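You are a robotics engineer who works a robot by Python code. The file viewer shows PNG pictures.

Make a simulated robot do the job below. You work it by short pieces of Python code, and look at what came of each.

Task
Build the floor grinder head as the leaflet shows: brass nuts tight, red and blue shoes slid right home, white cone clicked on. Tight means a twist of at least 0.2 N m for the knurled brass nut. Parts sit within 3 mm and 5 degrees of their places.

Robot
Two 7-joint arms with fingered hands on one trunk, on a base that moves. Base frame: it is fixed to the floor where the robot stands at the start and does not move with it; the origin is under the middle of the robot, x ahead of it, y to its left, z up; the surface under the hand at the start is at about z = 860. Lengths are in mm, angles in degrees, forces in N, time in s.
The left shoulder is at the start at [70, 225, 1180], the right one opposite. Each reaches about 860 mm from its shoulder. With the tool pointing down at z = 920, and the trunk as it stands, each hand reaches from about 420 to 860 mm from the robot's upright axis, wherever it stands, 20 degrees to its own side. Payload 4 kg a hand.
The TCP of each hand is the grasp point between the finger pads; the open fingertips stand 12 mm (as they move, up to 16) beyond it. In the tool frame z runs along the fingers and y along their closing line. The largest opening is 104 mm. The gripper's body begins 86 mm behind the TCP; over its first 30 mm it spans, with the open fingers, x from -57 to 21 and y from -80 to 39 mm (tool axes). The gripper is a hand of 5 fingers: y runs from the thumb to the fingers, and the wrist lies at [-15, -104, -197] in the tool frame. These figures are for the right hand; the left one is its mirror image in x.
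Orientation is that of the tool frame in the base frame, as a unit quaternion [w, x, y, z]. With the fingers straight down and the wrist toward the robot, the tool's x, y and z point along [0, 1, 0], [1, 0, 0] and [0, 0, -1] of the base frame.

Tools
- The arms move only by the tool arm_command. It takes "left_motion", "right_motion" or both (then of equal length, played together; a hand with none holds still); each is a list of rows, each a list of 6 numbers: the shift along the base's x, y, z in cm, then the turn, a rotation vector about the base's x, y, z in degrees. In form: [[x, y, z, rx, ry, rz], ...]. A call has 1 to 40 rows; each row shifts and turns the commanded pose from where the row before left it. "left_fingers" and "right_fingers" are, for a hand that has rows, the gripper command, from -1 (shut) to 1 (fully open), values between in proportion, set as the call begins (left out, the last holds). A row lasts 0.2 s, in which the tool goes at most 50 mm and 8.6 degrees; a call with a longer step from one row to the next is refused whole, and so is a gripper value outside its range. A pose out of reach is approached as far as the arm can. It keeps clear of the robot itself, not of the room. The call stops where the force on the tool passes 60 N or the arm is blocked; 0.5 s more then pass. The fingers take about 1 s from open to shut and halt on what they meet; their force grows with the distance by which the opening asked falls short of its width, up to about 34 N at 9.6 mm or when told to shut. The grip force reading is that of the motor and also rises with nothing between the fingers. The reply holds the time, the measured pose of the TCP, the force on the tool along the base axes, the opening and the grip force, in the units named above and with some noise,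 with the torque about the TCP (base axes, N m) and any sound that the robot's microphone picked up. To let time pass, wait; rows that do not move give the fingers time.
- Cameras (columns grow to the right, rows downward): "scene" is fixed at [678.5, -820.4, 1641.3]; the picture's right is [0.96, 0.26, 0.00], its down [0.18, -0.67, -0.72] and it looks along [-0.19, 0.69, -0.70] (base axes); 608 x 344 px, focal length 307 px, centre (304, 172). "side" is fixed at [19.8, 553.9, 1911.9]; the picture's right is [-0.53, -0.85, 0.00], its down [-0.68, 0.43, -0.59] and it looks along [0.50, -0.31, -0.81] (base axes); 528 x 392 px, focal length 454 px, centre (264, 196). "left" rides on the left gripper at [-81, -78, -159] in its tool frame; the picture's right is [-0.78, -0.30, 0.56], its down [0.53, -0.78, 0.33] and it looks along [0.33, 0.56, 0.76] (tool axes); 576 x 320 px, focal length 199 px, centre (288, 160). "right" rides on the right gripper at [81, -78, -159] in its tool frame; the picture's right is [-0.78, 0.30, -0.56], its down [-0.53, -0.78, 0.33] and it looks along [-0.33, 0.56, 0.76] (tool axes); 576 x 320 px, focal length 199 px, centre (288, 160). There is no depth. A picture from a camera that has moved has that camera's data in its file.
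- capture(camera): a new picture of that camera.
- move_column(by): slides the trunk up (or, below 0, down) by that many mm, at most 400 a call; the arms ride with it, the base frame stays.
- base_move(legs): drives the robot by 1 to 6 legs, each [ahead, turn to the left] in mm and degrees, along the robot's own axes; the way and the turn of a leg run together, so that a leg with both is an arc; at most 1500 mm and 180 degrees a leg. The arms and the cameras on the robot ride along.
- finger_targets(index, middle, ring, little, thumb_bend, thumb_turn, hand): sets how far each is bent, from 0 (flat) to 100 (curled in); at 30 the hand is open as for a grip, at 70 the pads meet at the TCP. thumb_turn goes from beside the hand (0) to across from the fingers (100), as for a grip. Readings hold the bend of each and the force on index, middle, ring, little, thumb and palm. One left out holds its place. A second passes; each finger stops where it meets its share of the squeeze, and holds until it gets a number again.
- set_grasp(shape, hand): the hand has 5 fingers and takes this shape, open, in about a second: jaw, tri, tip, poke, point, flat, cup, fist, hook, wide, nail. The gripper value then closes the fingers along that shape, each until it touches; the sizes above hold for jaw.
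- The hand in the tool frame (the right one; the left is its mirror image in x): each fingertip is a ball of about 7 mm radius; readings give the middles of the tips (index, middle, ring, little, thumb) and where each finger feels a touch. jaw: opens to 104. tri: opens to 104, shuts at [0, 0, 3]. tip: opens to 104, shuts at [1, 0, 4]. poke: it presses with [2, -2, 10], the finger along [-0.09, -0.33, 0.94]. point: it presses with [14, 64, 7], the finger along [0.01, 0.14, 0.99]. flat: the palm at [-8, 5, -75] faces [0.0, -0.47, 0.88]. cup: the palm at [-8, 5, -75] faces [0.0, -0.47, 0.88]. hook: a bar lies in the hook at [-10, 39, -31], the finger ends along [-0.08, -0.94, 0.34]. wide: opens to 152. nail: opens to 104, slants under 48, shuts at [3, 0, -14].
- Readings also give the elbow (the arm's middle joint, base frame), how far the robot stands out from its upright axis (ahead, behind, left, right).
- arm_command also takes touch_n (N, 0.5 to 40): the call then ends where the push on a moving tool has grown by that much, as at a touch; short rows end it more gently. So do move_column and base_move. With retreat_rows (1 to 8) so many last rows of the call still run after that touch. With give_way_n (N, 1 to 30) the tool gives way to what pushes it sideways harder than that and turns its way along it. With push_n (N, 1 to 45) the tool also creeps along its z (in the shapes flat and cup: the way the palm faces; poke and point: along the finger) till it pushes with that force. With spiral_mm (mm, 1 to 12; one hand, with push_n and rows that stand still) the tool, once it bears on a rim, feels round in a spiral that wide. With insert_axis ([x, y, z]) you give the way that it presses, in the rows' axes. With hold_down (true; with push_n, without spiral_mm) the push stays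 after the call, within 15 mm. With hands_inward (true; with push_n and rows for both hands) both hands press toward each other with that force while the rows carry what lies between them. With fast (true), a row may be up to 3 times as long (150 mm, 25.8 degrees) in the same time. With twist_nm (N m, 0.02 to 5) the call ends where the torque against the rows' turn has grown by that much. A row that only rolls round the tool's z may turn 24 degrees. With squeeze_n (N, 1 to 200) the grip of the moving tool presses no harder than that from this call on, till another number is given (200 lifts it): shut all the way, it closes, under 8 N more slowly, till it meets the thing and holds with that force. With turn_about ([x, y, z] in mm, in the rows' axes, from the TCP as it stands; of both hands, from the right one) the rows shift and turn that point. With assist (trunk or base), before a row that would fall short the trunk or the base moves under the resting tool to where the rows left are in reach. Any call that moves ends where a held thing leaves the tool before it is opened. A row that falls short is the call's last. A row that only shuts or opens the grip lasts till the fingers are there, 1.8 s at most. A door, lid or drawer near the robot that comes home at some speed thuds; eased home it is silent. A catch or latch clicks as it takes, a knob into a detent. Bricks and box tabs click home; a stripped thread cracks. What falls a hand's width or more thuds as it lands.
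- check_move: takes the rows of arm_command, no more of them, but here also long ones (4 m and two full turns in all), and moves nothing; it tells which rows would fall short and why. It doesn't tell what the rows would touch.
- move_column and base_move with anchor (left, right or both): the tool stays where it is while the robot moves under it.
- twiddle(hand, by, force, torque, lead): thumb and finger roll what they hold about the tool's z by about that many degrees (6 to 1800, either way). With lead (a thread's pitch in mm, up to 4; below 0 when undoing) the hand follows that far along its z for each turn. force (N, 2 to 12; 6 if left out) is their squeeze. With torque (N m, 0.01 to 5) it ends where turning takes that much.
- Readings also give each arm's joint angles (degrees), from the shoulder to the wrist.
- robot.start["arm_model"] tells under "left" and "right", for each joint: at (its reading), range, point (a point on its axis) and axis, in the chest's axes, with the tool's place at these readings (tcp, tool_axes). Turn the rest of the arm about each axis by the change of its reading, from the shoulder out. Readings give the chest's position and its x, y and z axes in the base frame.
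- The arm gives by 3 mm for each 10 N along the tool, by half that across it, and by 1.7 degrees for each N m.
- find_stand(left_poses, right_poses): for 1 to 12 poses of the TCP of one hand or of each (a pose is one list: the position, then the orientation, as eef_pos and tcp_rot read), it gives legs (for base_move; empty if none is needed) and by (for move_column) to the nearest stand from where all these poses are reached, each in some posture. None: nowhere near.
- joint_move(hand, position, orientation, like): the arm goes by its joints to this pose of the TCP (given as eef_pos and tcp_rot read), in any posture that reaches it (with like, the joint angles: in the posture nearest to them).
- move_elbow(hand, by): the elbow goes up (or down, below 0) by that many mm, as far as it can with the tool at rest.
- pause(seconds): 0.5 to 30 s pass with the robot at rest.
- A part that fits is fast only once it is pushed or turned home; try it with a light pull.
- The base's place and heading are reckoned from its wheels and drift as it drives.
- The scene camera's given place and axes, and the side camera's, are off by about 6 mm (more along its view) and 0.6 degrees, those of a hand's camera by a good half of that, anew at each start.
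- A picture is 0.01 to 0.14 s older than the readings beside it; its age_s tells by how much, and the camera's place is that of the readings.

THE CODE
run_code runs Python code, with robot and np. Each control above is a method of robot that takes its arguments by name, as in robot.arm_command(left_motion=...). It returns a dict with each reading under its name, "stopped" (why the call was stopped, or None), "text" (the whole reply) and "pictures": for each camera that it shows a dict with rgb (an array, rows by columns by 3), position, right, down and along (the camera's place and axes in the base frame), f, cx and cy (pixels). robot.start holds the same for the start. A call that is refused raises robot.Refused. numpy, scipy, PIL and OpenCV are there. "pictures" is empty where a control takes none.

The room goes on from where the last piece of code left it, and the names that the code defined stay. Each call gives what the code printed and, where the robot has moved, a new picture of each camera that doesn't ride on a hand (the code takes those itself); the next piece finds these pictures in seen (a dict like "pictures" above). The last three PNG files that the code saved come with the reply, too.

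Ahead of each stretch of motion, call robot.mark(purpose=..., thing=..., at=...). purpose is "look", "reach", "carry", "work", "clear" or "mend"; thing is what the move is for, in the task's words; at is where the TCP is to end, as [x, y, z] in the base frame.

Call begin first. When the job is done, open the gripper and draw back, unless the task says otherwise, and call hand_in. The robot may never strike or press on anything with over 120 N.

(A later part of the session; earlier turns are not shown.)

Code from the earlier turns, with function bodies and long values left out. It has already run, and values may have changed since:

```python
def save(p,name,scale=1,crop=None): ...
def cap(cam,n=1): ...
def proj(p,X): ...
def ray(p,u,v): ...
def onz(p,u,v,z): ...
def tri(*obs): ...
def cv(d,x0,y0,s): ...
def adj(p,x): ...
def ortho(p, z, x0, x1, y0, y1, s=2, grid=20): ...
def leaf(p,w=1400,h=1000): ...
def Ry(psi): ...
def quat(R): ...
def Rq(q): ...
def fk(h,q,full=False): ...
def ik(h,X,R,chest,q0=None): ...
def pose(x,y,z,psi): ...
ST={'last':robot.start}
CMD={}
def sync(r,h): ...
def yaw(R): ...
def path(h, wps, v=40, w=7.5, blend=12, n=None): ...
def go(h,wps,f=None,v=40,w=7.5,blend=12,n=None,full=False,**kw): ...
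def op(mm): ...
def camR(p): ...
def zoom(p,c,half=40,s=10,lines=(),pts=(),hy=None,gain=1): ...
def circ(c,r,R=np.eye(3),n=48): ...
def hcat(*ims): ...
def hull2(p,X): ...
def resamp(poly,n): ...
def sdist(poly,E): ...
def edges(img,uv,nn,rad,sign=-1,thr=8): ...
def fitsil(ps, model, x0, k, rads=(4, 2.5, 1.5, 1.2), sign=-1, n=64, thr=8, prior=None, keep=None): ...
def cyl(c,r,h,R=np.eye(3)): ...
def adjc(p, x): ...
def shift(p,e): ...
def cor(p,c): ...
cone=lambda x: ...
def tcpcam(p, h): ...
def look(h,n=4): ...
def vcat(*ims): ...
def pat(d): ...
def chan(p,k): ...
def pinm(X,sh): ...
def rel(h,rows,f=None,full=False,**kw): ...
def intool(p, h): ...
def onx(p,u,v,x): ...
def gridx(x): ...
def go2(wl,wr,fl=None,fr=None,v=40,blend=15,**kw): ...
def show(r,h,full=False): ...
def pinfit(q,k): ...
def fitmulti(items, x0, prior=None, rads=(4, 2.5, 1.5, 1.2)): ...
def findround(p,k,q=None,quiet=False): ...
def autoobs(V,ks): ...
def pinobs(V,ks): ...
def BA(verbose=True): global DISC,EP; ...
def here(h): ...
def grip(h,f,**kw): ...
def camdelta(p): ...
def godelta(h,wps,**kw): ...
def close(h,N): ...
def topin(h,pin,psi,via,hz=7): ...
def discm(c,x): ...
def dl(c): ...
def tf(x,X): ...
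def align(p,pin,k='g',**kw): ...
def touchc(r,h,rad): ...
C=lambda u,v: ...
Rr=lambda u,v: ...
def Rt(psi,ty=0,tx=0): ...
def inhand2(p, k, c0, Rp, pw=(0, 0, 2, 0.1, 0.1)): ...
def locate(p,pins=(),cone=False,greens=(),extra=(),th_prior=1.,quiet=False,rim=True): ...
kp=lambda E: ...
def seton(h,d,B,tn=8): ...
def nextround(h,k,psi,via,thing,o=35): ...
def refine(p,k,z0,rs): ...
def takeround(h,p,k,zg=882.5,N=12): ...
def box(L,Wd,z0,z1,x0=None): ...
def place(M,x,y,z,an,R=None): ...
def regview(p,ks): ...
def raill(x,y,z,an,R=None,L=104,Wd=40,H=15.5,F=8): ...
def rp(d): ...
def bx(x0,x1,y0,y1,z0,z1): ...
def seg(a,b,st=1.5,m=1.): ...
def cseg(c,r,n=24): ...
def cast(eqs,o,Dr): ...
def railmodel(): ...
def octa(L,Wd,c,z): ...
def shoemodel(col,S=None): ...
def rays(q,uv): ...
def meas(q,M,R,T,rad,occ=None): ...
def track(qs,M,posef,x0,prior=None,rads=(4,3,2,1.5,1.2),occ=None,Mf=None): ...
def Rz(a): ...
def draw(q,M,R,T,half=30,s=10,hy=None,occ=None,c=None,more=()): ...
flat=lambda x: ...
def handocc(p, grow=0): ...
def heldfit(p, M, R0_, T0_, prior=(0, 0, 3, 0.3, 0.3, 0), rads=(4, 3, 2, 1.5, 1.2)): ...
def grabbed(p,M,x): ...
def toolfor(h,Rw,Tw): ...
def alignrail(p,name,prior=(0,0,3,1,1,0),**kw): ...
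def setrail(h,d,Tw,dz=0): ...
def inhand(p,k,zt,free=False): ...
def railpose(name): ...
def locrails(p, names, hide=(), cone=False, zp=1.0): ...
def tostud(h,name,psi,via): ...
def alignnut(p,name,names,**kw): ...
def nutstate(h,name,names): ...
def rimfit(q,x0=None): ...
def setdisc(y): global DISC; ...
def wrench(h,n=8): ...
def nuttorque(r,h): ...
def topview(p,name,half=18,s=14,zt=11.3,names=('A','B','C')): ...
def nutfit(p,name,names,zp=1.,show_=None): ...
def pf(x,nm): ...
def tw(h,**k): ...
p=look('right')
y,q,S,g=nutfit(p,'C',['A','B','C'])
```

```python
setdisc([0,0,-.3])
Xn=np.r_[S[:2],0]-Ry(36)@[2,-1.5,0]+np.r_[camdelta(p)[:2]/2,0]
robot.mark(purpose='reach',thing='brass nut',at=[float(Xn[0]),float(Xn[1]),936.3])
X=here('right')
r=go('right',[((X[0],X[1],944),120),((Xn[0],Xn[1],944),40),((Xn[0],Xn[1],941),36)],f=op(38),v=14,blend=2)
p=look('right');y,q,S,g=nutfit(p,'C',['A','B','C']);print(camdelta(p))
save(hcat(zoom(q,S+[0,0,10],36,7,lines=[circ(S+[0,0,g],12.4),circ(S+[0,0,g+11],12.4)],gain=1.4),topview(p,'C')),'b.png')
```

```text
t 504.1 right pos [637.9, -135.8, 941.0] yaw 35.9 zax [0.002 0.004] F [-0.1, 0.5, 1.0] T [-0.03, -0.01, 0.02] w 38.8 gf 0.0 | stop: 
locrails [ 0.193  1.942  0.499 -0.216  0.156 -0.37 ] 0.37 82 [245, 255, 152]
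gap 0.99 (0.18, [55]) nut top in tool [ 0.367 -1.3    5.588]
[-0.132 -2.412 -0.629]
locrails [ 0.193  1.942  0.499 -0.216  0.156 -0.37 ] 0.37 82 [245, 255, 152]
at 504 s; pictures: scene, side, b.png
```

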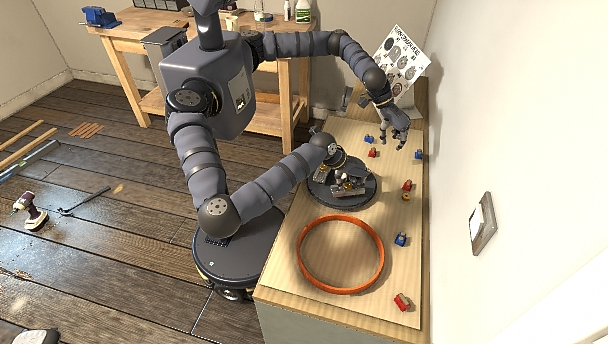

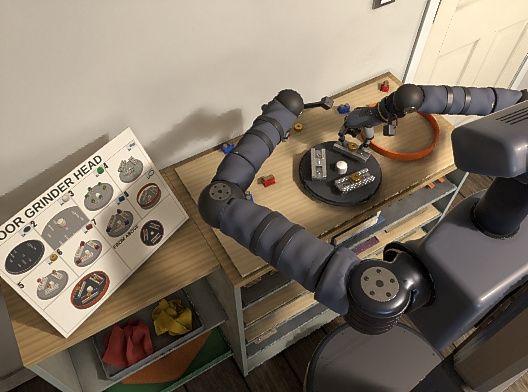

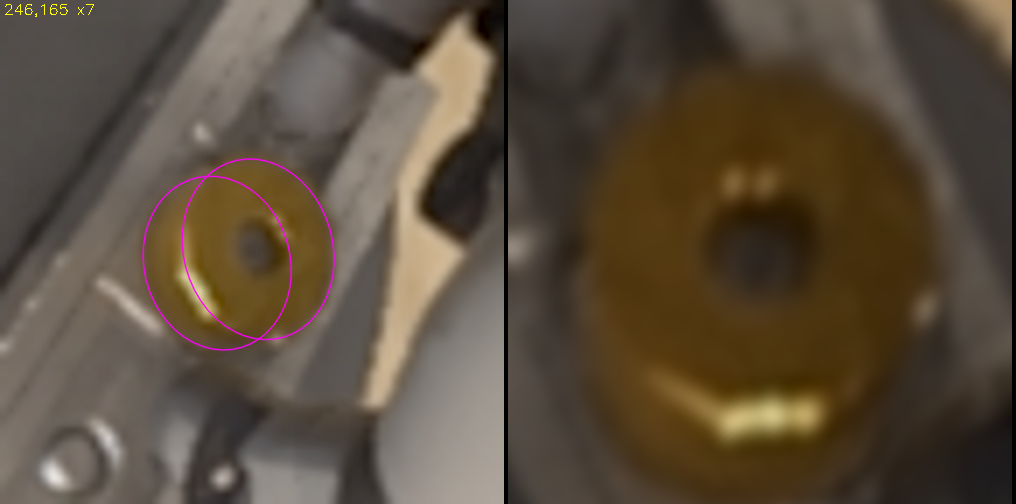

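```python
robot.mark(purpose='work',thing='brass nut',at=[638.,-136.,935.5])
ex=CMD['right'][1][:,0]
r=godelta('right',[((-1*ex[0],-1*ex[1],-6),None)],v=3,touch_n=7)
r=close('right',30);nuttorque(r,'right')
p0=look('right',6);y,q,S,g=nutfit(p0,'C',['A','B','C'])
```

```text
t 505.1 right pos [638.4, -137.4, 936.0] yaw 35.8 zax [0.005 0.002] F [0.4, 0.6, 2.1] T [-0.05, 0.03, -0.01] w 39.1 gf 0.1 | stop: 
t 506.6 right pos [639.9, -137.1, 936.0] yaw 36.0 zax [ 0.004 -0.002] F [-1.1, -0.3, 2.9] T [-0.07, 0.11, 0.01] w 21.5 gf 30.1 | stop: 
    ['right_mean force: [-0.73, -0.55, 3.22]', 'right_touch: [[-0.2, 10.0, 3.2], -, -, -, [-1.0, -16.1, 4.4]]']
    tips [[1.4, 13.5, 3.3], [-9.2, -2.8, -49.0], [-25.2, -5.6, -56.8], [-36.1, -7.7, -63.0], [-0.3, -19.2, 3.6]] ff [15.2, 0.1, 0.0, 0.1, 19.1, 0.0] 
    q [69.4, 51.5, -73.7, 114.7, 61.6, -61.8, 28.4] elbow [395.2, -468.4, 1112.8]
torque about nut 0.012 touch [[-0.2, 10.0, 3.2], [-1.0, -16.1, 4.4]]
locrails [ 0.735 -0.713  0.609 -0.229 -0.005  0.035] 0.36 87 [244, 243, 152]
gap 0.86 (0.18, [47]) nut top in tool [ 1.65  -2.223  1.013]
at 507 s; pictures: scene, side
```

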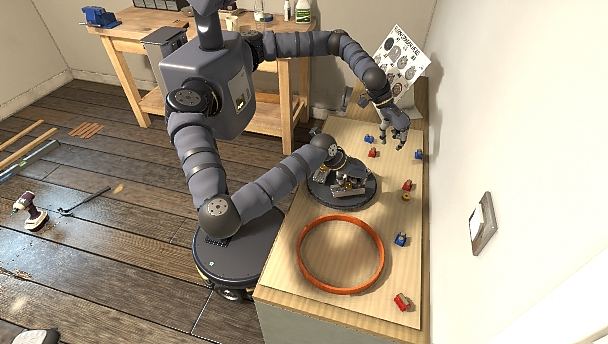

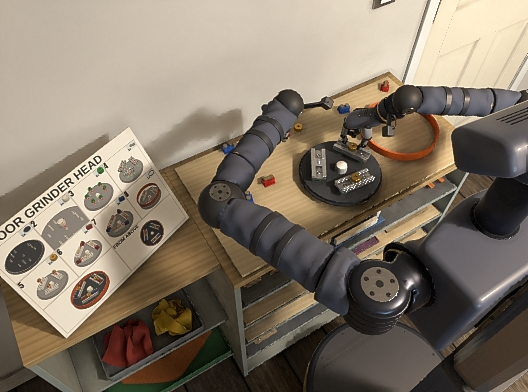

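```python
o=CMD['right'][1]@[1,-2.5,0]
r=rel('right',[[0,0,-.12,0,0,-3]]*9,twist_nm=.27,turn_about=[float(o[0]),float(o[1]),0.],full=True);nuttorque(r,'right')
p1=look('right',6);y,q,S,g=nutfit(p1,'C',['A','B','C'])
save(hcat(topview(p0,'C'),topview(p1,'C')),'a.png')
```

```text
t 509.3 right pos [640.3, -141.7, 936.7] yaw 8.9 zax [ 0.005 -0.004] F [-0.9, -5.0, 3.3] T [0.04, -0.13, 0.15] w 15.6 gf 30.2 | stop: 
    ['right_touch: [[2.3, 10.1, 5.1], -, -, -, [0.2, -13.1, 1.5]]']
    tips [[1.0, 11.9, 2.5], [-8.6, -1.7, -59.7], [-25.4, -4.0, -65.1], [-37.0, -5.4, -70.8], [-2.3, -17.6, 2.2]] ff [28.5, 0.0, 0.0, 0.0, 27.8, 0.0] 
    q [69.0, 47.2, -74.4, 119.3, 44.8, -78.5, 61.9] elbow [409.8, -451.6, 1099.2]
torque about nut 0.141 touch [[2.3, 10.1, 5.1], [0.2, -13.1, 1.5]]
locrails [ 0.015  0.471  0.841 -0.376  0.176 -0.457] 0.38 55 [248, 250, 172]
gap 0.6 (0.18, [48]) nut top in tool [ 5.38  -3.077  0.331]
locrails [ 0.735 -0.713  0.609 -0.229 -0.005  0.035] 0.36 87 [244, 243, 152]
locrails [ 0.015  0.471  0.841 -0.376  0.176 -0.457] 0.38 55 [248, 250, 172]
at 509 s; pictures: scene, side, a.png
```

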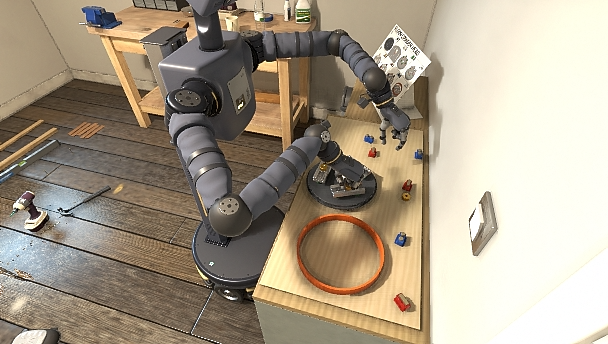

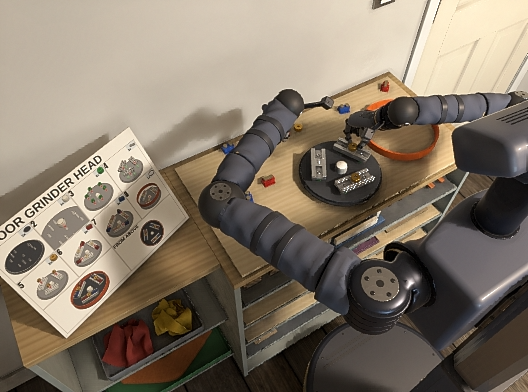

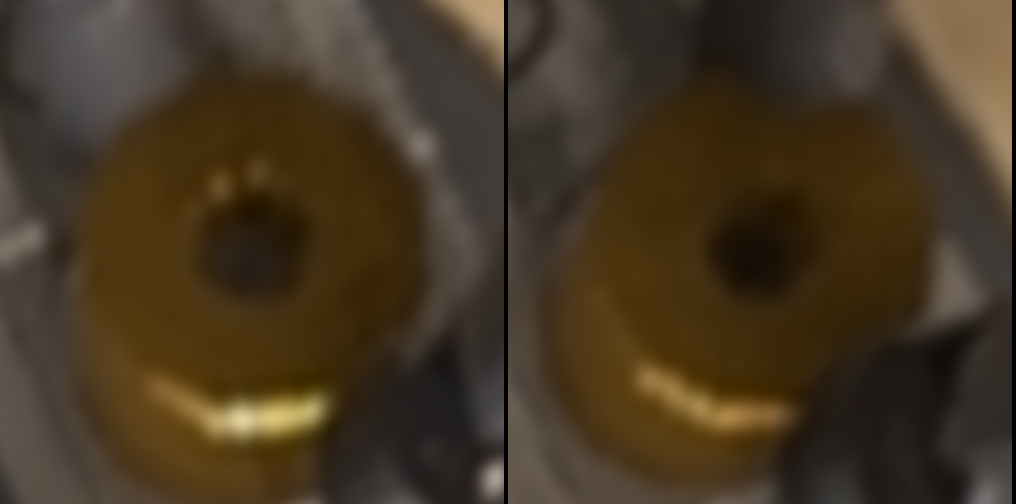

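```python
Xn=np.r_[S[:2],0]-Ry(38)@[0,-2,0]+np.r_[camdelta(p1)[:2]/2,0]
robot.mark(purpose='mend',thing='brass nut',at=[float(Xn[0]),float(Xn[1]),936.5])
r=grip('right',op(40))
r=go('right',[((*here('right')[:2],944),None),((Xn[0],Xn[1],952),38)],v=14,blend=2)
r=robot.set_grasp(shape='tri',hand='right');ST['last']=r;show(r,'right',True)
r=go('right',[((Xn[0],Xn[1],943),38)],f=op(38),n=5,full=True)
p=look('right');y,q,S,g=nutfit(p,'C',['A','B','C']);print(camdelta(p))
save(zoom(q,S+[0,0,10],50,8,lines=[circ(S+[0,0,g],12.4),circ(S+[0,0,g+11],12.4)],gain=1.5),'b.png')
```

```text
t 511.6 right pos [640.8, -142.1, 937.1] yaw 8.9 zax [ 0.005 -0.004] F [-0.3, -0.9, 0.7] T [0.01, -0.02, -0.02] w 44.9 gf 0.1 | stop: 
    ['right_mean force: [-0.4, -1.02, 0.95]']
t 513.2 right pos [636.7, -132.4, 949.7] yaw 38.2 zax [-0.001  0.003] F [-0.2, -0.9, 0.1] T [-0.02, 0.01, 0.0] w 40.6 gf 0.0 | stop: 
t 514.1 right pos [636.5, -132.7, 949.4] yaw 37.9 zax [-0.001  0.003] F [-0.3, 0.5, 0.8] T [0.0, 0.01, 0.02] w 94.3 gf 0.2 | stop: 
    tips [[7.7, 56.8, 2.5], [-8.8, 54.7, 3.8], [-24.6, -7.5, -56.5], [-37.2, -8.1, -62.3], [0.0, -58.1, 2.7]] ff [0.0, 0.2, 0.1, 0.0, 0.0, 0.1] 
    q [70.5, 51.3, -72.6, 114.9, 64.6, -62.8, 26.1] elbow [398.5, -468.7, 1112.8]
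t 515.7 right pos [635.4, -131.6, 940.0] yaw 38.0 zax [-0.     0.004] F [-1.0, -1.3, 0.2] T [-0.03, -0.03, -0.02] w 36.8 gf 0.1 | stop: 
    ['right_touch: [-, -, -, -, [-0.5, -15.2, 2.2]]']
    tips [[8.6, 23.0, 2.9], [-9.3, 24.7, 3.5], [-24.8, -7.0, -56.8], [-35.4, -8.2, -63.3], [-0.2, -22.5, 2.1]] ff [0.0, 0.0, 0.0, 0.0, 1.6, 0.0] 
    q [69.4, 51.1, -73.0, 114.8, 63.3, -62.0, 26.3] elbow [394.9, -471.3, 1110.4]
locrails [-0.201  0.045 -0.376 -0.273  0.131  0.019] 0.37 84 [247, 251, 126]
gap 0.84 (0.16, [46]) nut top in tool [-4.306 -3.184  4.051]
[-1.244 -1.417  0.851]
at 516 s; pictures: scene, side, b.png
```

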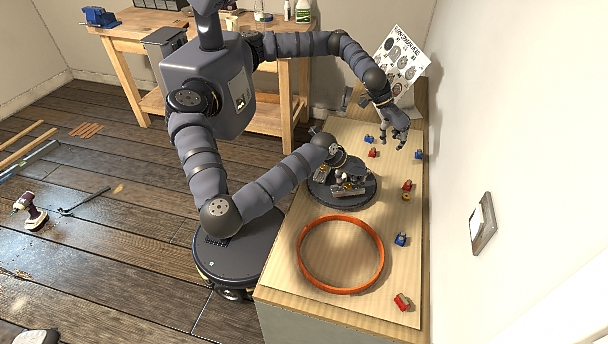

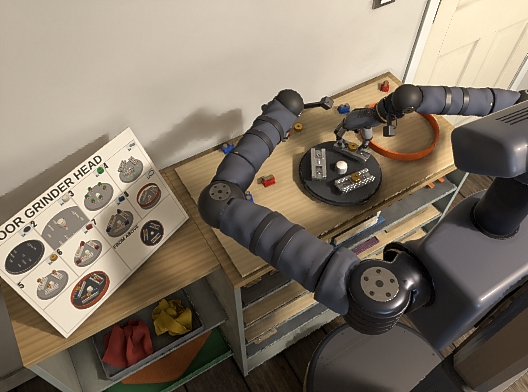

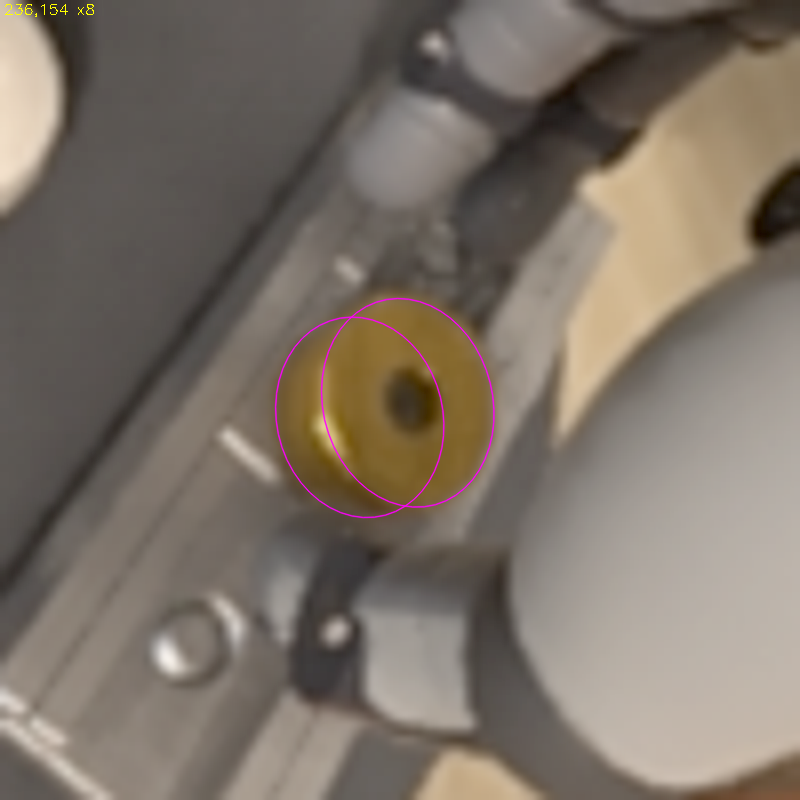

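```python
robot.mark(purpose='work',thing='brass nut',at=[637.,-135.5,936.])
sync(ST['last'],'right');print(CMD['right'][0])
o=Ry(38)@[-4,-1.8,0]
r=rel('right',[[o[0]/2,o[1]/2,0]]*2+[[0,0,-1.2]]*4,touch_n=5,full=True)
p=look('right');y,q,S,g=nutfit(p,'C',['A','B','C'])
```

```text
[ 635.4 -131.6  940. ]
t 517.4 right pos [637.6, -136.6, 935.3] yaw 38.0 zax [-0.005  0.004] F [0.5, -0.4, 3.0] T [0.05, -0.05, -0.04] w 38.8 gf 0.0 | stop: 
    ['right_touch: [[11.5, 26.7, 12.7], -, -, -, -]']
    tips [[8.7, 26.3, 4.0], [-8.4, 26.3, 4.4], [-25.0, -7.4, -55.7], [-36.5, -7.3, -62.1], [0.3, -27.3, 3.9]] ff [2.9, 0.0, 0.0, 0.0, 0.0, 0.1] 
    q [69.0, 51.6, -72.9, 114.2, 63.7, -61.4, 25.3] elbow [392.9, -471.7, 1106.8]
locrails [ 0.543  0.349  0.699 -0.208  0.384  0.086] 0.35 82 [249, 247, 125]
gap 0.92 (0.23, [59]) nut top in tool [ 0.456 -2.02   0.858]
at 517 s; pictures: scene, side
```

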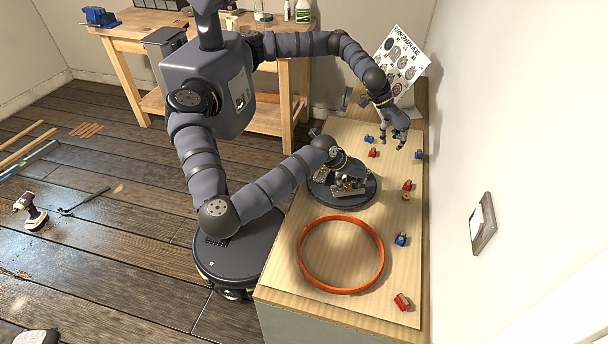

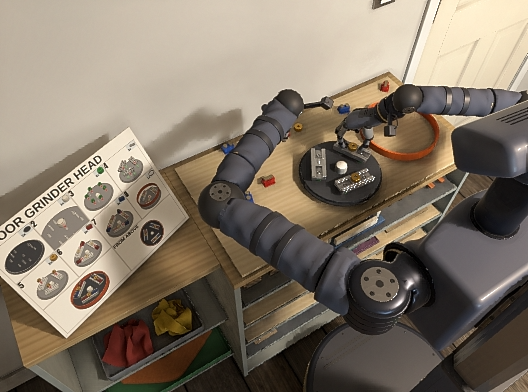

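```python
r=close('right',30);nuttorque(r,'right');p0=look('right',6);y,q,S,g=nutfit(p0,'C',['A','B','C'])
```

```text
t 518.9 right pos [639.3, -135.2, 937.8] yaw 37.9 zax [-0.003  0.008] F [2.9, 1.0, 3.7] T [0.03, -0.07, -0.05] w 19.3 gf 26.0 | stop: 
    ['right_mean force: [1.3, 0.37, 3.2]', 'right_touch: [[5.9, 13.9, 9.8], -, -, -, [-0.3, -14.4, 2.6]]']
    tips [[10.1, 14.1, 5.3], [-9.2, 15.2, 3.4], [-25.0, -7.4, -55.7], [-36.5, -7.3, -62.1], [-0.2, -21.6, 2.9]] ff [5.4, 0.3, 0.1, 0.0, 0.4, 0.0] 
    q [69.1, 51.6, -72.8, 114.2, 63.8, -61.4, 25.3] elbow [392.9, -471.7, 1106.8]
torque about nut -0.042 touch [[5.9, 13.9, 9.8], [-0.3, -14.4, 2.6]]
locrails [-0.062 -0.428  0.314 -0.012  0.204 -0.07 ] 0.35 83 [246, 248, 126]
gap 1.11 (0.16, [49]) nut top in tool [ 0.071 -2.469  1.797]
at 519 s; pictures: scene, side
```

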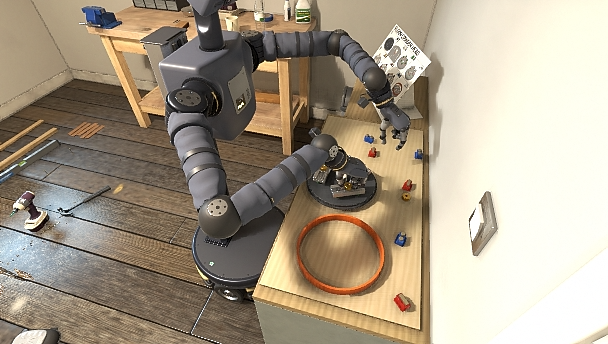

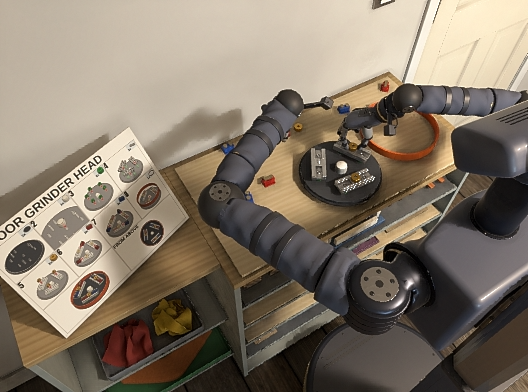

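```python
r=robot.pause(seconds=.5);ST['last']=r;sync(r,'right');show(r,'right',True);p0=look('right',6);y,q,S,g=nutfit(p0,'C',['A','B','C'])
save(zoom(q,S+[0,0,10],50,8,lines=[circ(S+[0,0,g],12.4),circ(S+[0,0,g+11],12.4)],gain=1.5),'b.png')
```

```text
t 519.4 right pos [635.0, -133.9, 936.3] yaw 38.0 zax [-0.005  0.004] F [-2.4, 2.6, 1.6] T [0.09, -0.06, 0.08] w 15.1 gf 30.2 | stop: 
    ['right_mean force: [0.01, 0.58, 2.68]', 'right_touch: [[4.4, 10.6, 5.3], [-7.8, 8.7, 5.9], -, -, [-0.9, -13.1, 2.2]]']
    tips [[7.5, 12.5, 3.6], [-12.5, 12.0, 2.4], [-25.5, -7.2, -60.4], [-35.7, -7.4, -66.1], [-1.5, -18.7, 1.5]] ff [19.6, 13.5, 0.0, 0.1, 26.6, 0.0] 
    q [69.0, 51.6, -72.9, 114.4, 63.7, -61.4, 25.4] elbow [392.9, -471.7, 1106.8]
locrails [ 0.416  0.02   0.701 -0.223  0.037  0.158] 0.38 84 [245, 250, 124]
gap 0.72 (0.15, [47]) nut top in tool [-0.524 -1.148  1.254]
at 519 s; pictures: scene, side, b.png
```

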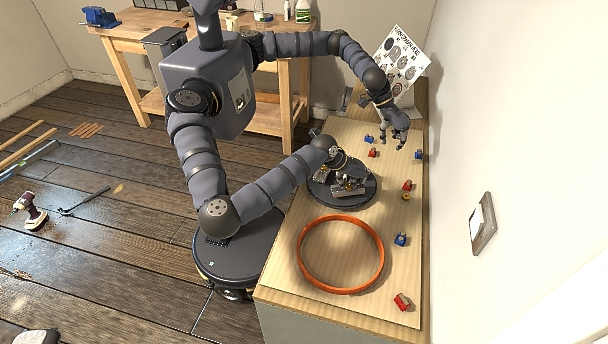

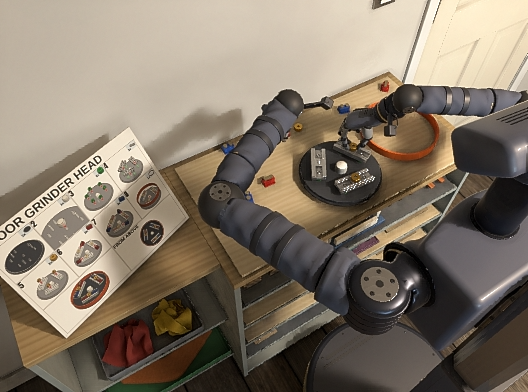

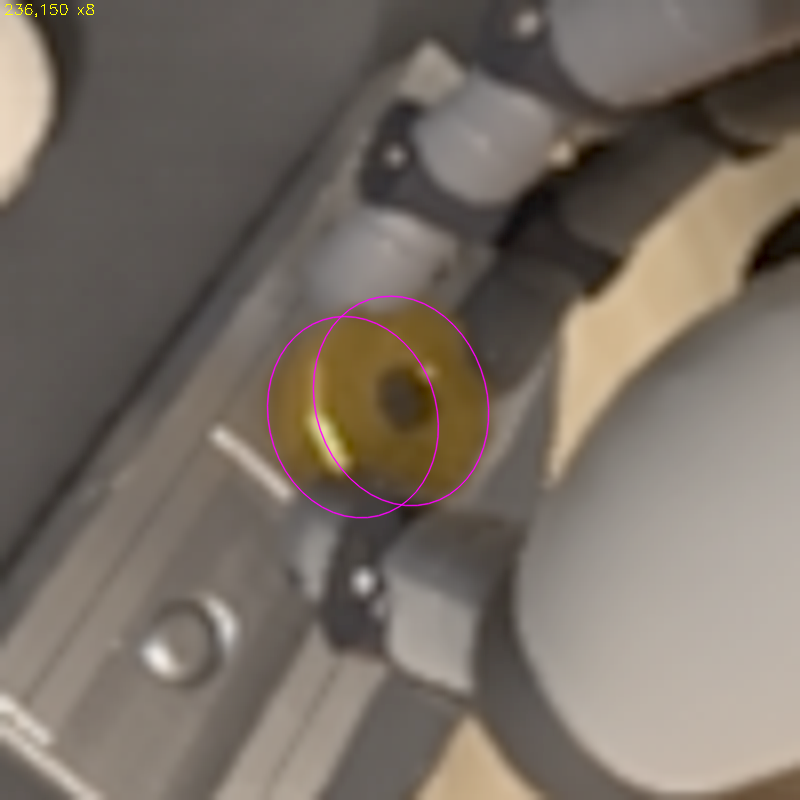

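```python
o=CMD['right'][1]@[-.5,-1.5,0]
r=rel('right',[[0,0,0,0,0,-2.2]]*12,twist_nm=.28,touch_n=12,turn_about=[float(o[0]),float(o[1]),0.],full=True);nuttorque(r,'right')
p1=look('right',6);y,q,S,g=nutfit(p1,'C',['A','B','C'])
save(hcat(topview(p0,'C'),topview(p1,'C')),'a.png')
```

```text
t 522.3 right pos [637.7, -134.6, 936.7] yaw 12.2 zax [0.003 0.007] F [0.5, 0.8, 3.1] T [0.04, 0.0, 0.2] w 13.2 gf 30.7 | stop: 
    ['right_touch: [[5.3, 8.8, 3.7], [-8.9, 7.8, 2.7], -, -, [-3.6, -12.0, 1.5]]']
    tips [[6.4, 12.7, 3.7], [-9.6, 11.5, 2.6], [-25.5, -4.1, -66.1], [-37.5, -4.7, -70.8], [-4.7, -17.1, 2.8]] ff [17.7, 12.1, 0.0, 0.0, 30.4, 0.0] 
    q [68.9, 47.5, -73.9, 119.3, 46.5, -76.5, 58.9] elbow [407.6, -451.5, 1100.4]
torque about nut 0.197 touch [[5.3, 8.8, 3.7], [-8.9, 7.8, 2.7], [-3.6, -12.0, 1.5]]
locrails [-0.812 -0.747  0.056 -0.126  0.085 -0.137] 0.4 70 [254, 281, 147]
gap 0.46 (0.22, [46]) nut top in tool [-0.899 -2.431  1.18 ]
locrails [ 0.416  0.02   0.701 -0.223  0.037  0.158] 0.38 84 [245, 250, 124]
locrails [-0.812 -0.747  0.056 -0.126  0.085 -0.137] 0.4 70 [254, 281, 147]
at 522 s; pictures: scene, side, a.png
```

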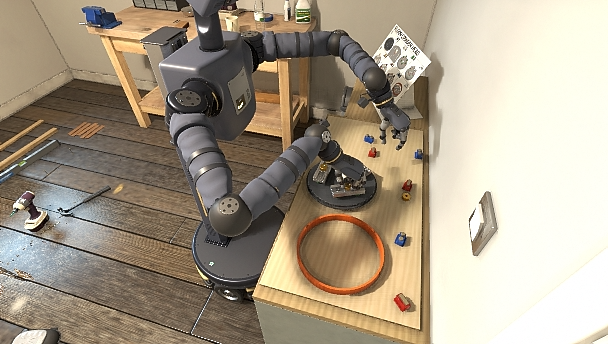

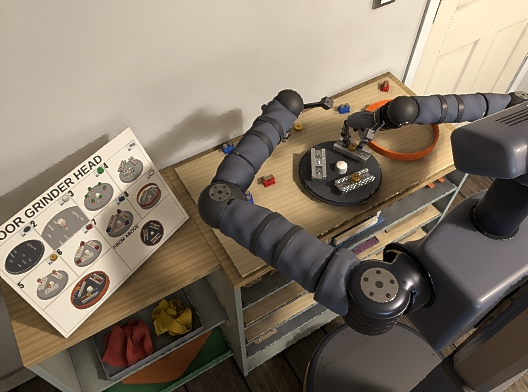

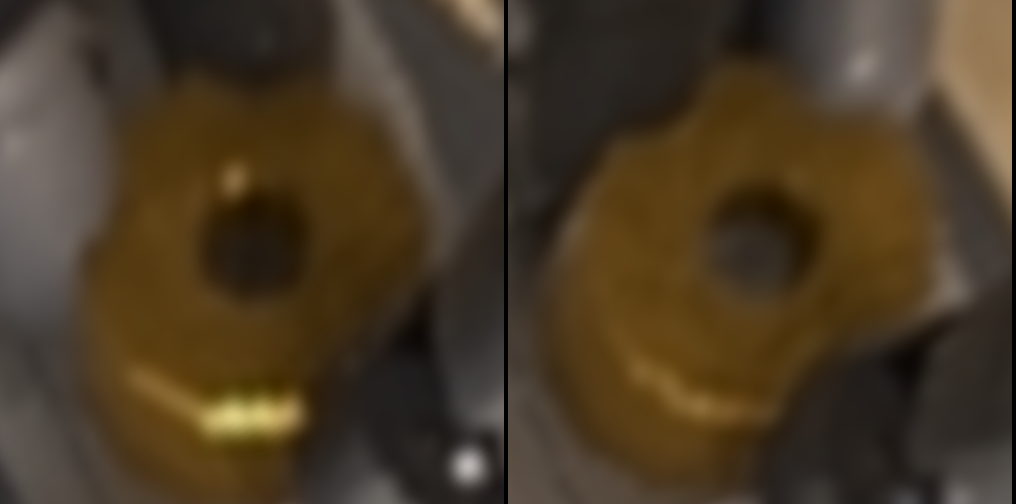

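```python
print([l for l in r['text'].split('\n') if 'allow' in l])
o=CMD['right'][1]@[-1,-2.2,0]
r=rel('right',[[0,0,-.3,0,0,-3]]+[[0,0,-.3,0,0,-7]]*3,f=-1,squeeze_n=200,twist_nm=.13,turn_about=[float(o[0]),float(o[1]),0.],full=True);nuttorque(r,'right')
p2=look('right',6);y,q,S,g=nutfit(p2,'C',['A','B','C'])
save(hcat(topview(p1,'C'),topview(p2,'C')),'a.png')
```

```text
["right joints allow a turn about the tool's z of: [120.0, -210.0]"]
t 523.6 right pos [637.9, -139.9, 934.8] yaw -11.8 zax [0.006 0.002] F [-1.5, -4.4, 3.0] T [0.04, -0.09, 0.25] w 10.9 gf 33.7 | stop: 
    ['right_touch: [[9.2, 9.0, 4.3], [-7.1, 4.5, 6.3], -, -, [-2.5, -12.7, 1.3]]']
    tips [[10.9, 12.2, 4.3], [-10.0, 7.9, 2.5], [-25.5, -4.1, -66.1], [-37.5, -4.7, -70.8], [-6.2, -14.5, 1.0]] ff [24.2, 12.0, 0.0, 0.1, 33.0, 0.1] 
    q [68.5, 40.7, -74.5, 119.1, 38.8, -95.0, 82.5] elbow [433.7, -424.3, 1090.4]
torque about nut 0.251 touch [[9.2, 9.0, 4.3], [-7.1, 4.5, 6.3], [-2.5, -12.7, 1.3]]
locrails [-0.641 -1.331  1.648 -0.377 -0.217  0.015] 0.32 49 [125, 269, 116]
gap 0.44 (0.25, [46]) nut top in tool [ 2.345 -2.272 -0.295]
locrails [-0.812 -0.747  0.056 -0.126  0.085 -0.137] 0.4 70 [254, 281, 147]
locrails [-0.641 -1.331  1.648 -0.377 -0.217  0.015] 0.32 49 [125, 269, 116]
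at 524 s; pictures: scene, side, a.png
```

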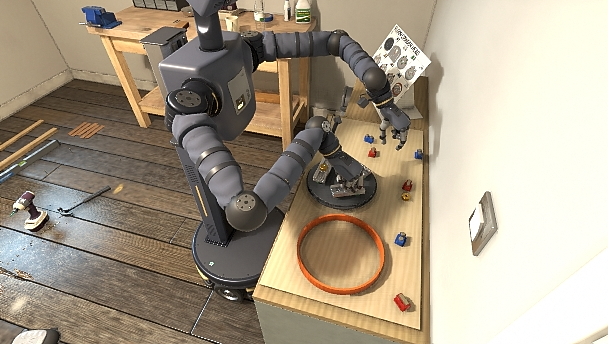

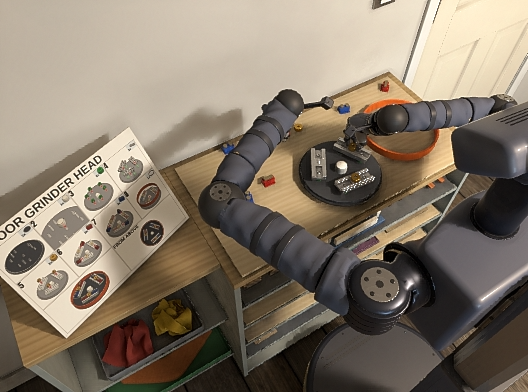

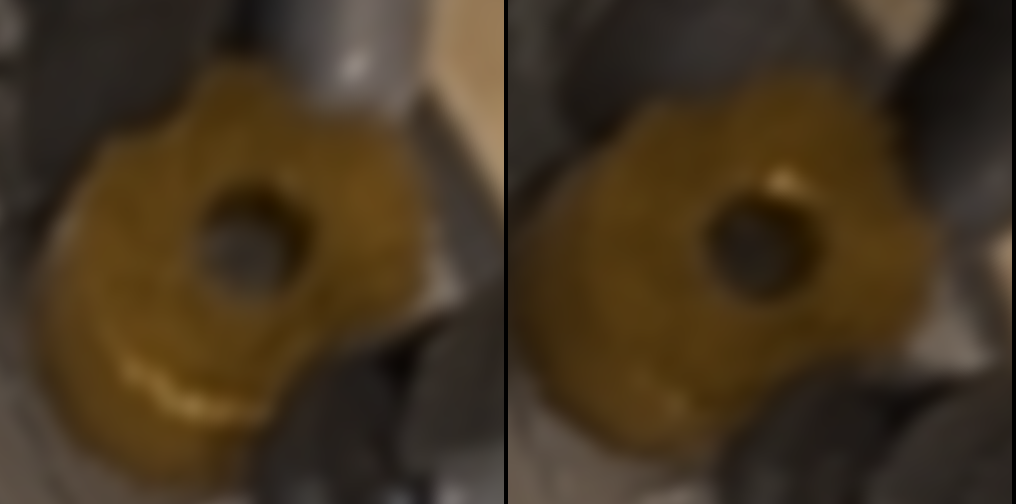

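```python
for i in range(2):
    r=robot.pause(seconds=.5);ST['last']=r;show(r,'right');nuttorque(r,'right');print(r['left_torque'])
```

```text
t 524.1 right pos [637.3, -140.8, 934.4] yaw -11.9 zax [ 0.007 -0.002] F [-2.8, -9.7, 5.7] T [0.03, -0.11, 0.42] w 10.9 gf 34.2 | stop: 
    ['right_mean force: [-2.37, -8.57, 5.55]']
torque about nut 0.433 touch [[8.7, 12.1, 5.9], [-5.1, 4.1, 7.6], [-0.7, -12.3, 0.5]]
[-0.01, -0.03, 0.0]
t 524.6 right pos [637.3, -140.7, 934.5] yaw -11.6 zax [0.007 0.001] F [-2.9, -9.2, 4.7] T [0.02, -0.08, 0.39] w 11.0 gf 33.9 | stop: 
    ['right_mean force: [-2.24, -8.39, 5.17]']
torque about nut 0.404 touch [[8.9, 11.5, 5.8], [-5.2, 4.9, 7.3], [-0.3, -11.9, 0.5]]
[0.02, -0.01, 0.02]
at 525 s; pictures: scene, side
```

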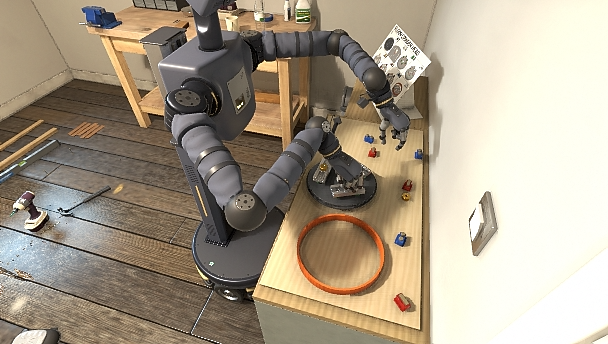

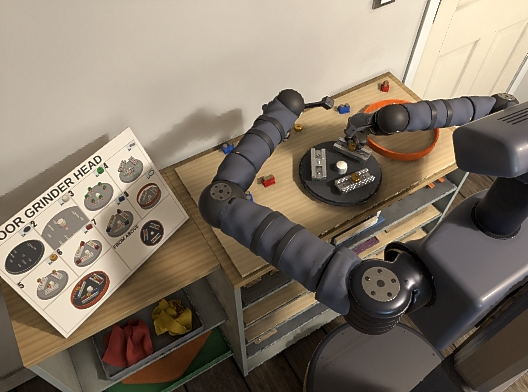

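```python
sync(r,'right');R=CMD['right'][1];o=R@[-.5,-12,.5];ax=R[:,0]*-1.7
oc=R@[2.3,-2.3,0];sh=np.cross([0,0,np.radians(-2)],o-oc)+[0.1,.45,0]
r=rel('right',[[*sh,ax[0],ax[1],-2]]*3+[[0]*6]*2,turn_about=[float(v) for v in o],full=True);nuttorque(r,'right')
p3=look('right',6);y,q,S,g=nutfit(p3,'C',['A','B','C'])
save(hcat(zoom(q,S+[0,0,10],42,6,gain=1.5),topview(p3,'C')),'a.png')
```

```text
t 525.6 right pos [635.6, -140.7, 935.0] yaw -17.6 zax [ 0.079 -0.019] F [-2.8, -9.2, 3.5] T [0.06, 0.12, 0.47] w 10.8 gf 34.0 | stop: 
    ['right_mean force: [-3.51, -9.3, 4.16]', 'right_touch: [[7.6, 11.7, 6.6], [-5.5, 5.1, 7.3], -, -, [-3.0, -10.6, 1.7]]']
    tips [[10.2, 12.6, 4.2], [-9.3, 9.8, 2.1], [-25.5, -4.1, -66.1], [-37.5, -4.7, -70.8], [-6.2, -13.8, 1.2]] ff [45.5, 22.3, 0.0, 0.0, 36.8, 0.0] 
    q [67.7, 38.7, -76.1, 120.6, 32.6, -100.2, 89.3] elbow [435.4, -415.2, 1083.4]
torque about nut 0.494 touch [[7.6, 11.7, 6.6], [-5.5, 5.1, 7.3], [-3.0, -10.6, 1.7]]
locrails [-0.26   0.218  0.859 -0.122 -0.405  0.163] 0.29 40 [78, 262, 119]
gap 0.39 (0.16, [45]) nut top in tool [ 3.374 -1.984 -0.753]
locrails [-0.26   0.218  0.859 -0.122 -0.405  0.163] 0.29 40 [78, 262, 119]
at 526 s; pictures: scene, side, a.png
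```

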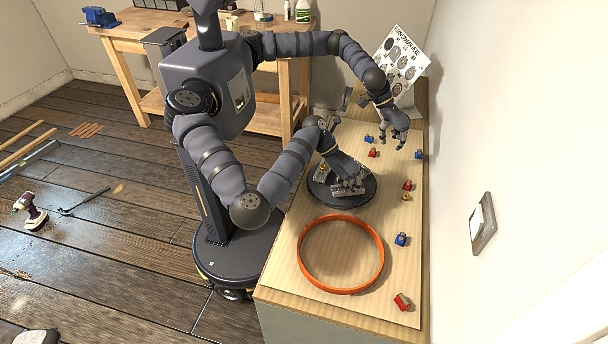

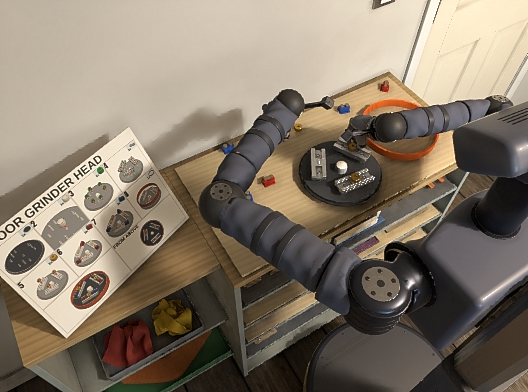

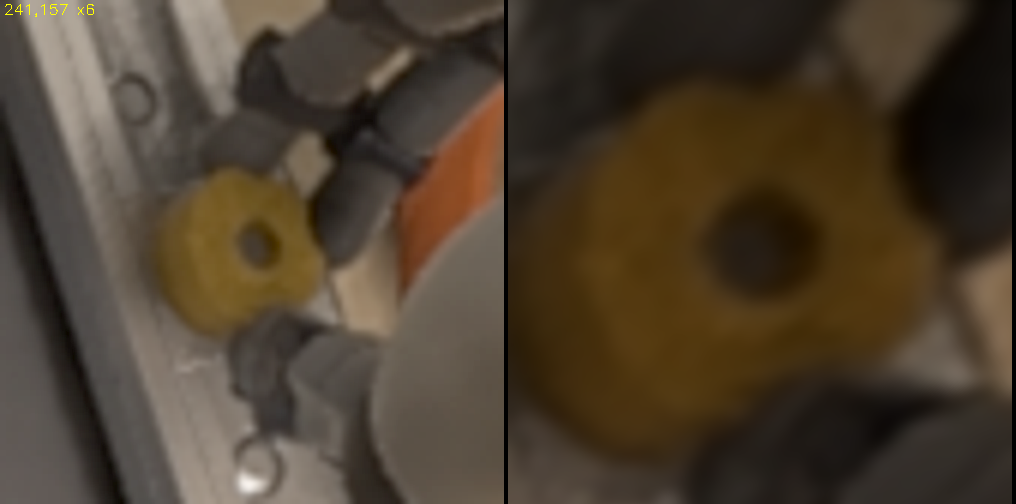

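```python
Rg=Rt(34,0,-3);Xn=np.r_[S[:2],0]-Ry(34)@[0,-2,0]+np.array([0,-1.2,0])
robot.mark(purpose='mend',thing='brass nut',at=[float(Xn[0]),float(Xn[1]),936.])
r=grip('right',op(40))
r=go('right',[((*here('right')[:2],944),None),((Xn[0],Xn[1],945),Rg),((Xn[0],Xn[1],942),Rg)],v=14,blend=2,full=True)
p=look('right');y,q,S,g=nutfit(p,'C',['A','B','C']);print(camdelta(p))
```

```text
t 528.0 right pos [638.6, -145.0, 936.3] yaw -17.1 zax [ 0.078 -0.025] F [3.8, -6.7, 4.6] T [-0.04, 0.05, 0.15] w 39.3 gf 0.1 | stop: 
    ['right_mean force: [1.46, -1.37, 1.76]']
t 530.3 right pos [638.0, -127.3, 940.8] yaw 32.4 zax [0.047 0.04 ] F [-0.1, 0.5, 0.3] T [0.03, -0.01, -0.03] w 42.0 gf 0.0 | stop: 
    tips [[9.1, 28.2, 4.2], [-8.8, 27.2, 4.1], [-24.8, -6.9, -55.6], [-37.0, -8.2, -62.2], [1.0, -28.9, 2.8]] ff [0.0, 0.0, 0.1, 0.0, 0.0, 0.0] 
    q [69.7, 51.8, -75.2, 117.5, 56.0, -60.2, 36.5] elbow [394.8, -470.3, 1111.8]
locrails [-0.437  1.376  0.453 -0.138  0.073 -0.03 ] 0.35 72 [249, 273, 150]
gap 0.95 (0.14, [49]) nut top in tool [-6.486 -7.668  4.942]
[-1.217 -2.427 -0.557]
at 530 s; pictures: scene, side
```

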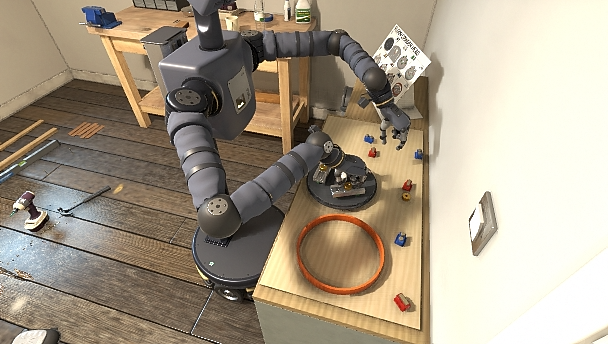

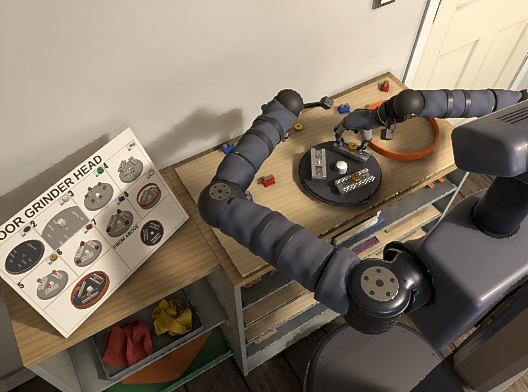

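```python
sync(r,'right');R=CMD['right'][1];o=Ry(32.4)@[-6.5,-5.7,0]
robot.mark(purpose='work',thing='brass nut',at=[637.,-136.,935.7])
r=rel('right',[[o[0]*.3,o[1]*.3,0],[o[0]*.4,o[1]*.4,0],[o[0]*.3,o[1]*.3,-1]]+[[0,0,-1.35]]*3,touch_n=6,full=True)
p=look('right');y,q,S,g=nutfit(p,'C',['A','B','C'])
```

```text
t 531.9 right pos [637.6, -135.7, 936.0] yaw 32.4 zax [0.047 0.04 ] F [-0.1, -0.2, 0.4] T [-0.02, -0.01, -0.01] w 42.0 gf 0.1 | stop: 
    tips [[9.1, 28.2, 4.2], [-8.8, 27.2, 4.1], [-24.8, -6.9, -55.6], [-37.0, -8.2, -62.2], [1.0, -28.9, 2.8]] ff [0.0, 0.1, 0.1, 0.0, 0.1, 0.0] 
    q [68.8, 53.3, -75.2, 117.8, 56.0, -59.0, 35.6] elbow [386.2, -478.0, 1109.7]
locrails [ 0.278 -0.847  0.33  -0.196  0.093 -0.052] 0.35 77 [247, 249, 113]
gap 1.07 (0.2, [64]) nut top in tool [-0.567 -1.177  0.15 ]
at 532 s; pictures: scene, side
```

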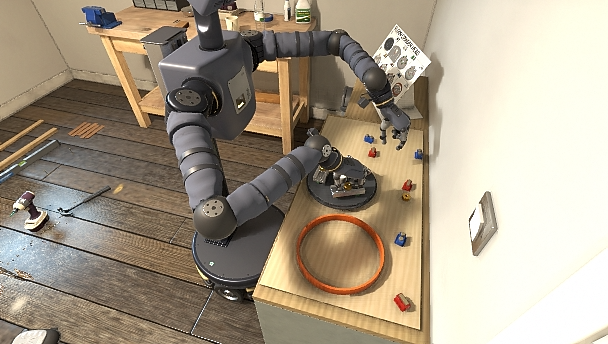

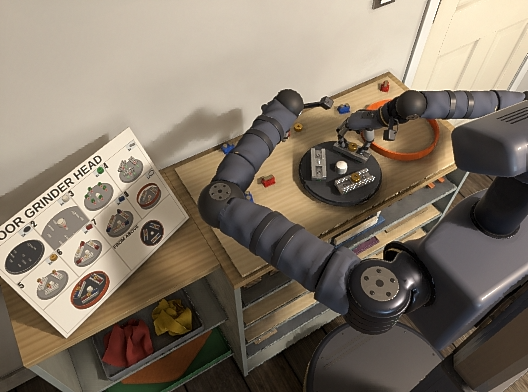

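```python
r=grip('right',-1,squeeze_n=200)
r=robot.pause(seconds=.6);ST['last']=r;sync(r,'right');show(r,'right',True)
p0=look('right',8);y,q,S,g=nutfit(p0,'C',['A','B','C'])
tc=touchc(r,'right',12.4)
if tc is not None and len(tc[1])==3 and tc[1][:,2].max()<6.5:
    o=CMD['right'][1]@[-.5,-1.5,0]
    r=rel('right',[[0,.15,0,0,0,-2.5]]+[[0,.3,0,0,0,-5]]*6,twist_nm=.27,turn_about=[float(o[0]),float(o[1]),0.],full=True);nuttorque(r,'right')
    p1=look('right',8);y,q,S,g=nutfit(p1,'C',['A','B','C'])
    save(hcat(topview(p0,'C'),topview(p1,'C')),'a.png')
```

```text
t 533.4 right pos [637.1, -135.1, 935.2] yaw 32.6 zax [0.047 0.04 ] F [1.8, 0.3, 2.6] T [0.03, -0.02, -0.03] w 19.4 gf 18.3 | stop: 
    ['right_mean force: [0.2, 0.48, 0.6]', 'right_touch: [[7.8, 12.9, 9.8], -, -, -, -]']
    tips [[9.1, 14.4, 4.2], [-7.7, 16.5, 3.9], [-24.8, -6.9, -55.6], [-37.0, -8.2, -62.2], [-0.5, -21.0, 3.2]] ff [3.5, 0.2, 0.0, 0.0, 0.1, 0.1] 
    q [68.8, 53.3, -75.1, 117.8, 56.0, -59.0, 35.6] elbow [391.8, -475.7, 1109.0]
t 534.0 right pos [635.2, -133.5, 936.0] yaw 32.6 zax [0.043 0.038] F [-1.1, 3.4, 0.9] T [0.02, 0.02, 0.09] w 14.1 gf 34.0 | stop: 
    ['right_mean force: [-0.06, 1.97, 1.2]', 'right_touch: [[4.1, 10.9, 4.5], [-3.8, 10.5, 3.5], -, -, [-1.1, -12.8, 3.4]]']
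    tips [[5.9, 13.1, 3.8], [-5.6, 14.7, 2.9], [-25.2, -7.1, -59.5], [-35.9, -6.2, -66.1], [-1.4, -16.7, 3.0]] ff [24.6, 20.2, 0.0, 0.0, 32.5, 0.1] 
    q [68.8, 53.2, -75.2, 117.8, 56.1, -59.1, 35.7] elbow [388.6, -475.3, 1109.7]
locrails [-0.688  1.238  0.957 -0.218  0.091 -0.011] 0.36 75 [250, 249, 115]
gap 0.47 (0.19, [44]) nut top in tool [-1.805 -1.156  0.127]
t 537.1 right pos [634.4, -130.3, 934.3] yaw 2.2 zax [0.058 0.014] F [-1.3, 1.2, -0.1] T [0.0, -0.03, 0.44] w 12.3 gf 34.0 | stop: stopped in row 7 (right hand): the torque grew by the amount asked; the commanded pose is now the measured one
    ['right_touch: [[4.4, 8.3, 2.7], [-9.7, 12.5, 2.9], -, -, [-8.2, -11.8, 2.1]]']
    tips [[7.3, 8.6, 2.5], [-11.1, 14.9, 2.9], [-25.0, -5.1, -66.0], [-36.4, -5.3, -71.1], [-8.6, -15.9, 2.1]] ff [30.2, 20.4, 0.0, 0.0, 37.5, 0.0] 
    q [67.7, 45.0, -75.3, 122.1, 37.9, -83.4, 72.1] elbow [418.4, -442.2, 1092.9]
torque about nut 0.442 touch [[4.4, 8.3, 2.7], [-9.7, 12.5, 2.9], [-8.2, -11.8, 2.1]]
locrails [-0.512 -0.46   0.809 -0.23  -0.068  0.305] 0.37 52 [206, 278, 88]
gap 0.45 (0.34, [44]) nut top in tool [-6.205  0.755 -0.157]
locrails [-0.688  1.238  0.957 -0.218  0.091 -0.011] 0.36 75 [250, 249, 115]
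locrails [-0.512 -0.46   0.809 -0.23  -0.068  0.305] 0.37 52 [206, 278, 88]
at 537 s; pictures: scene, side, a.png
```

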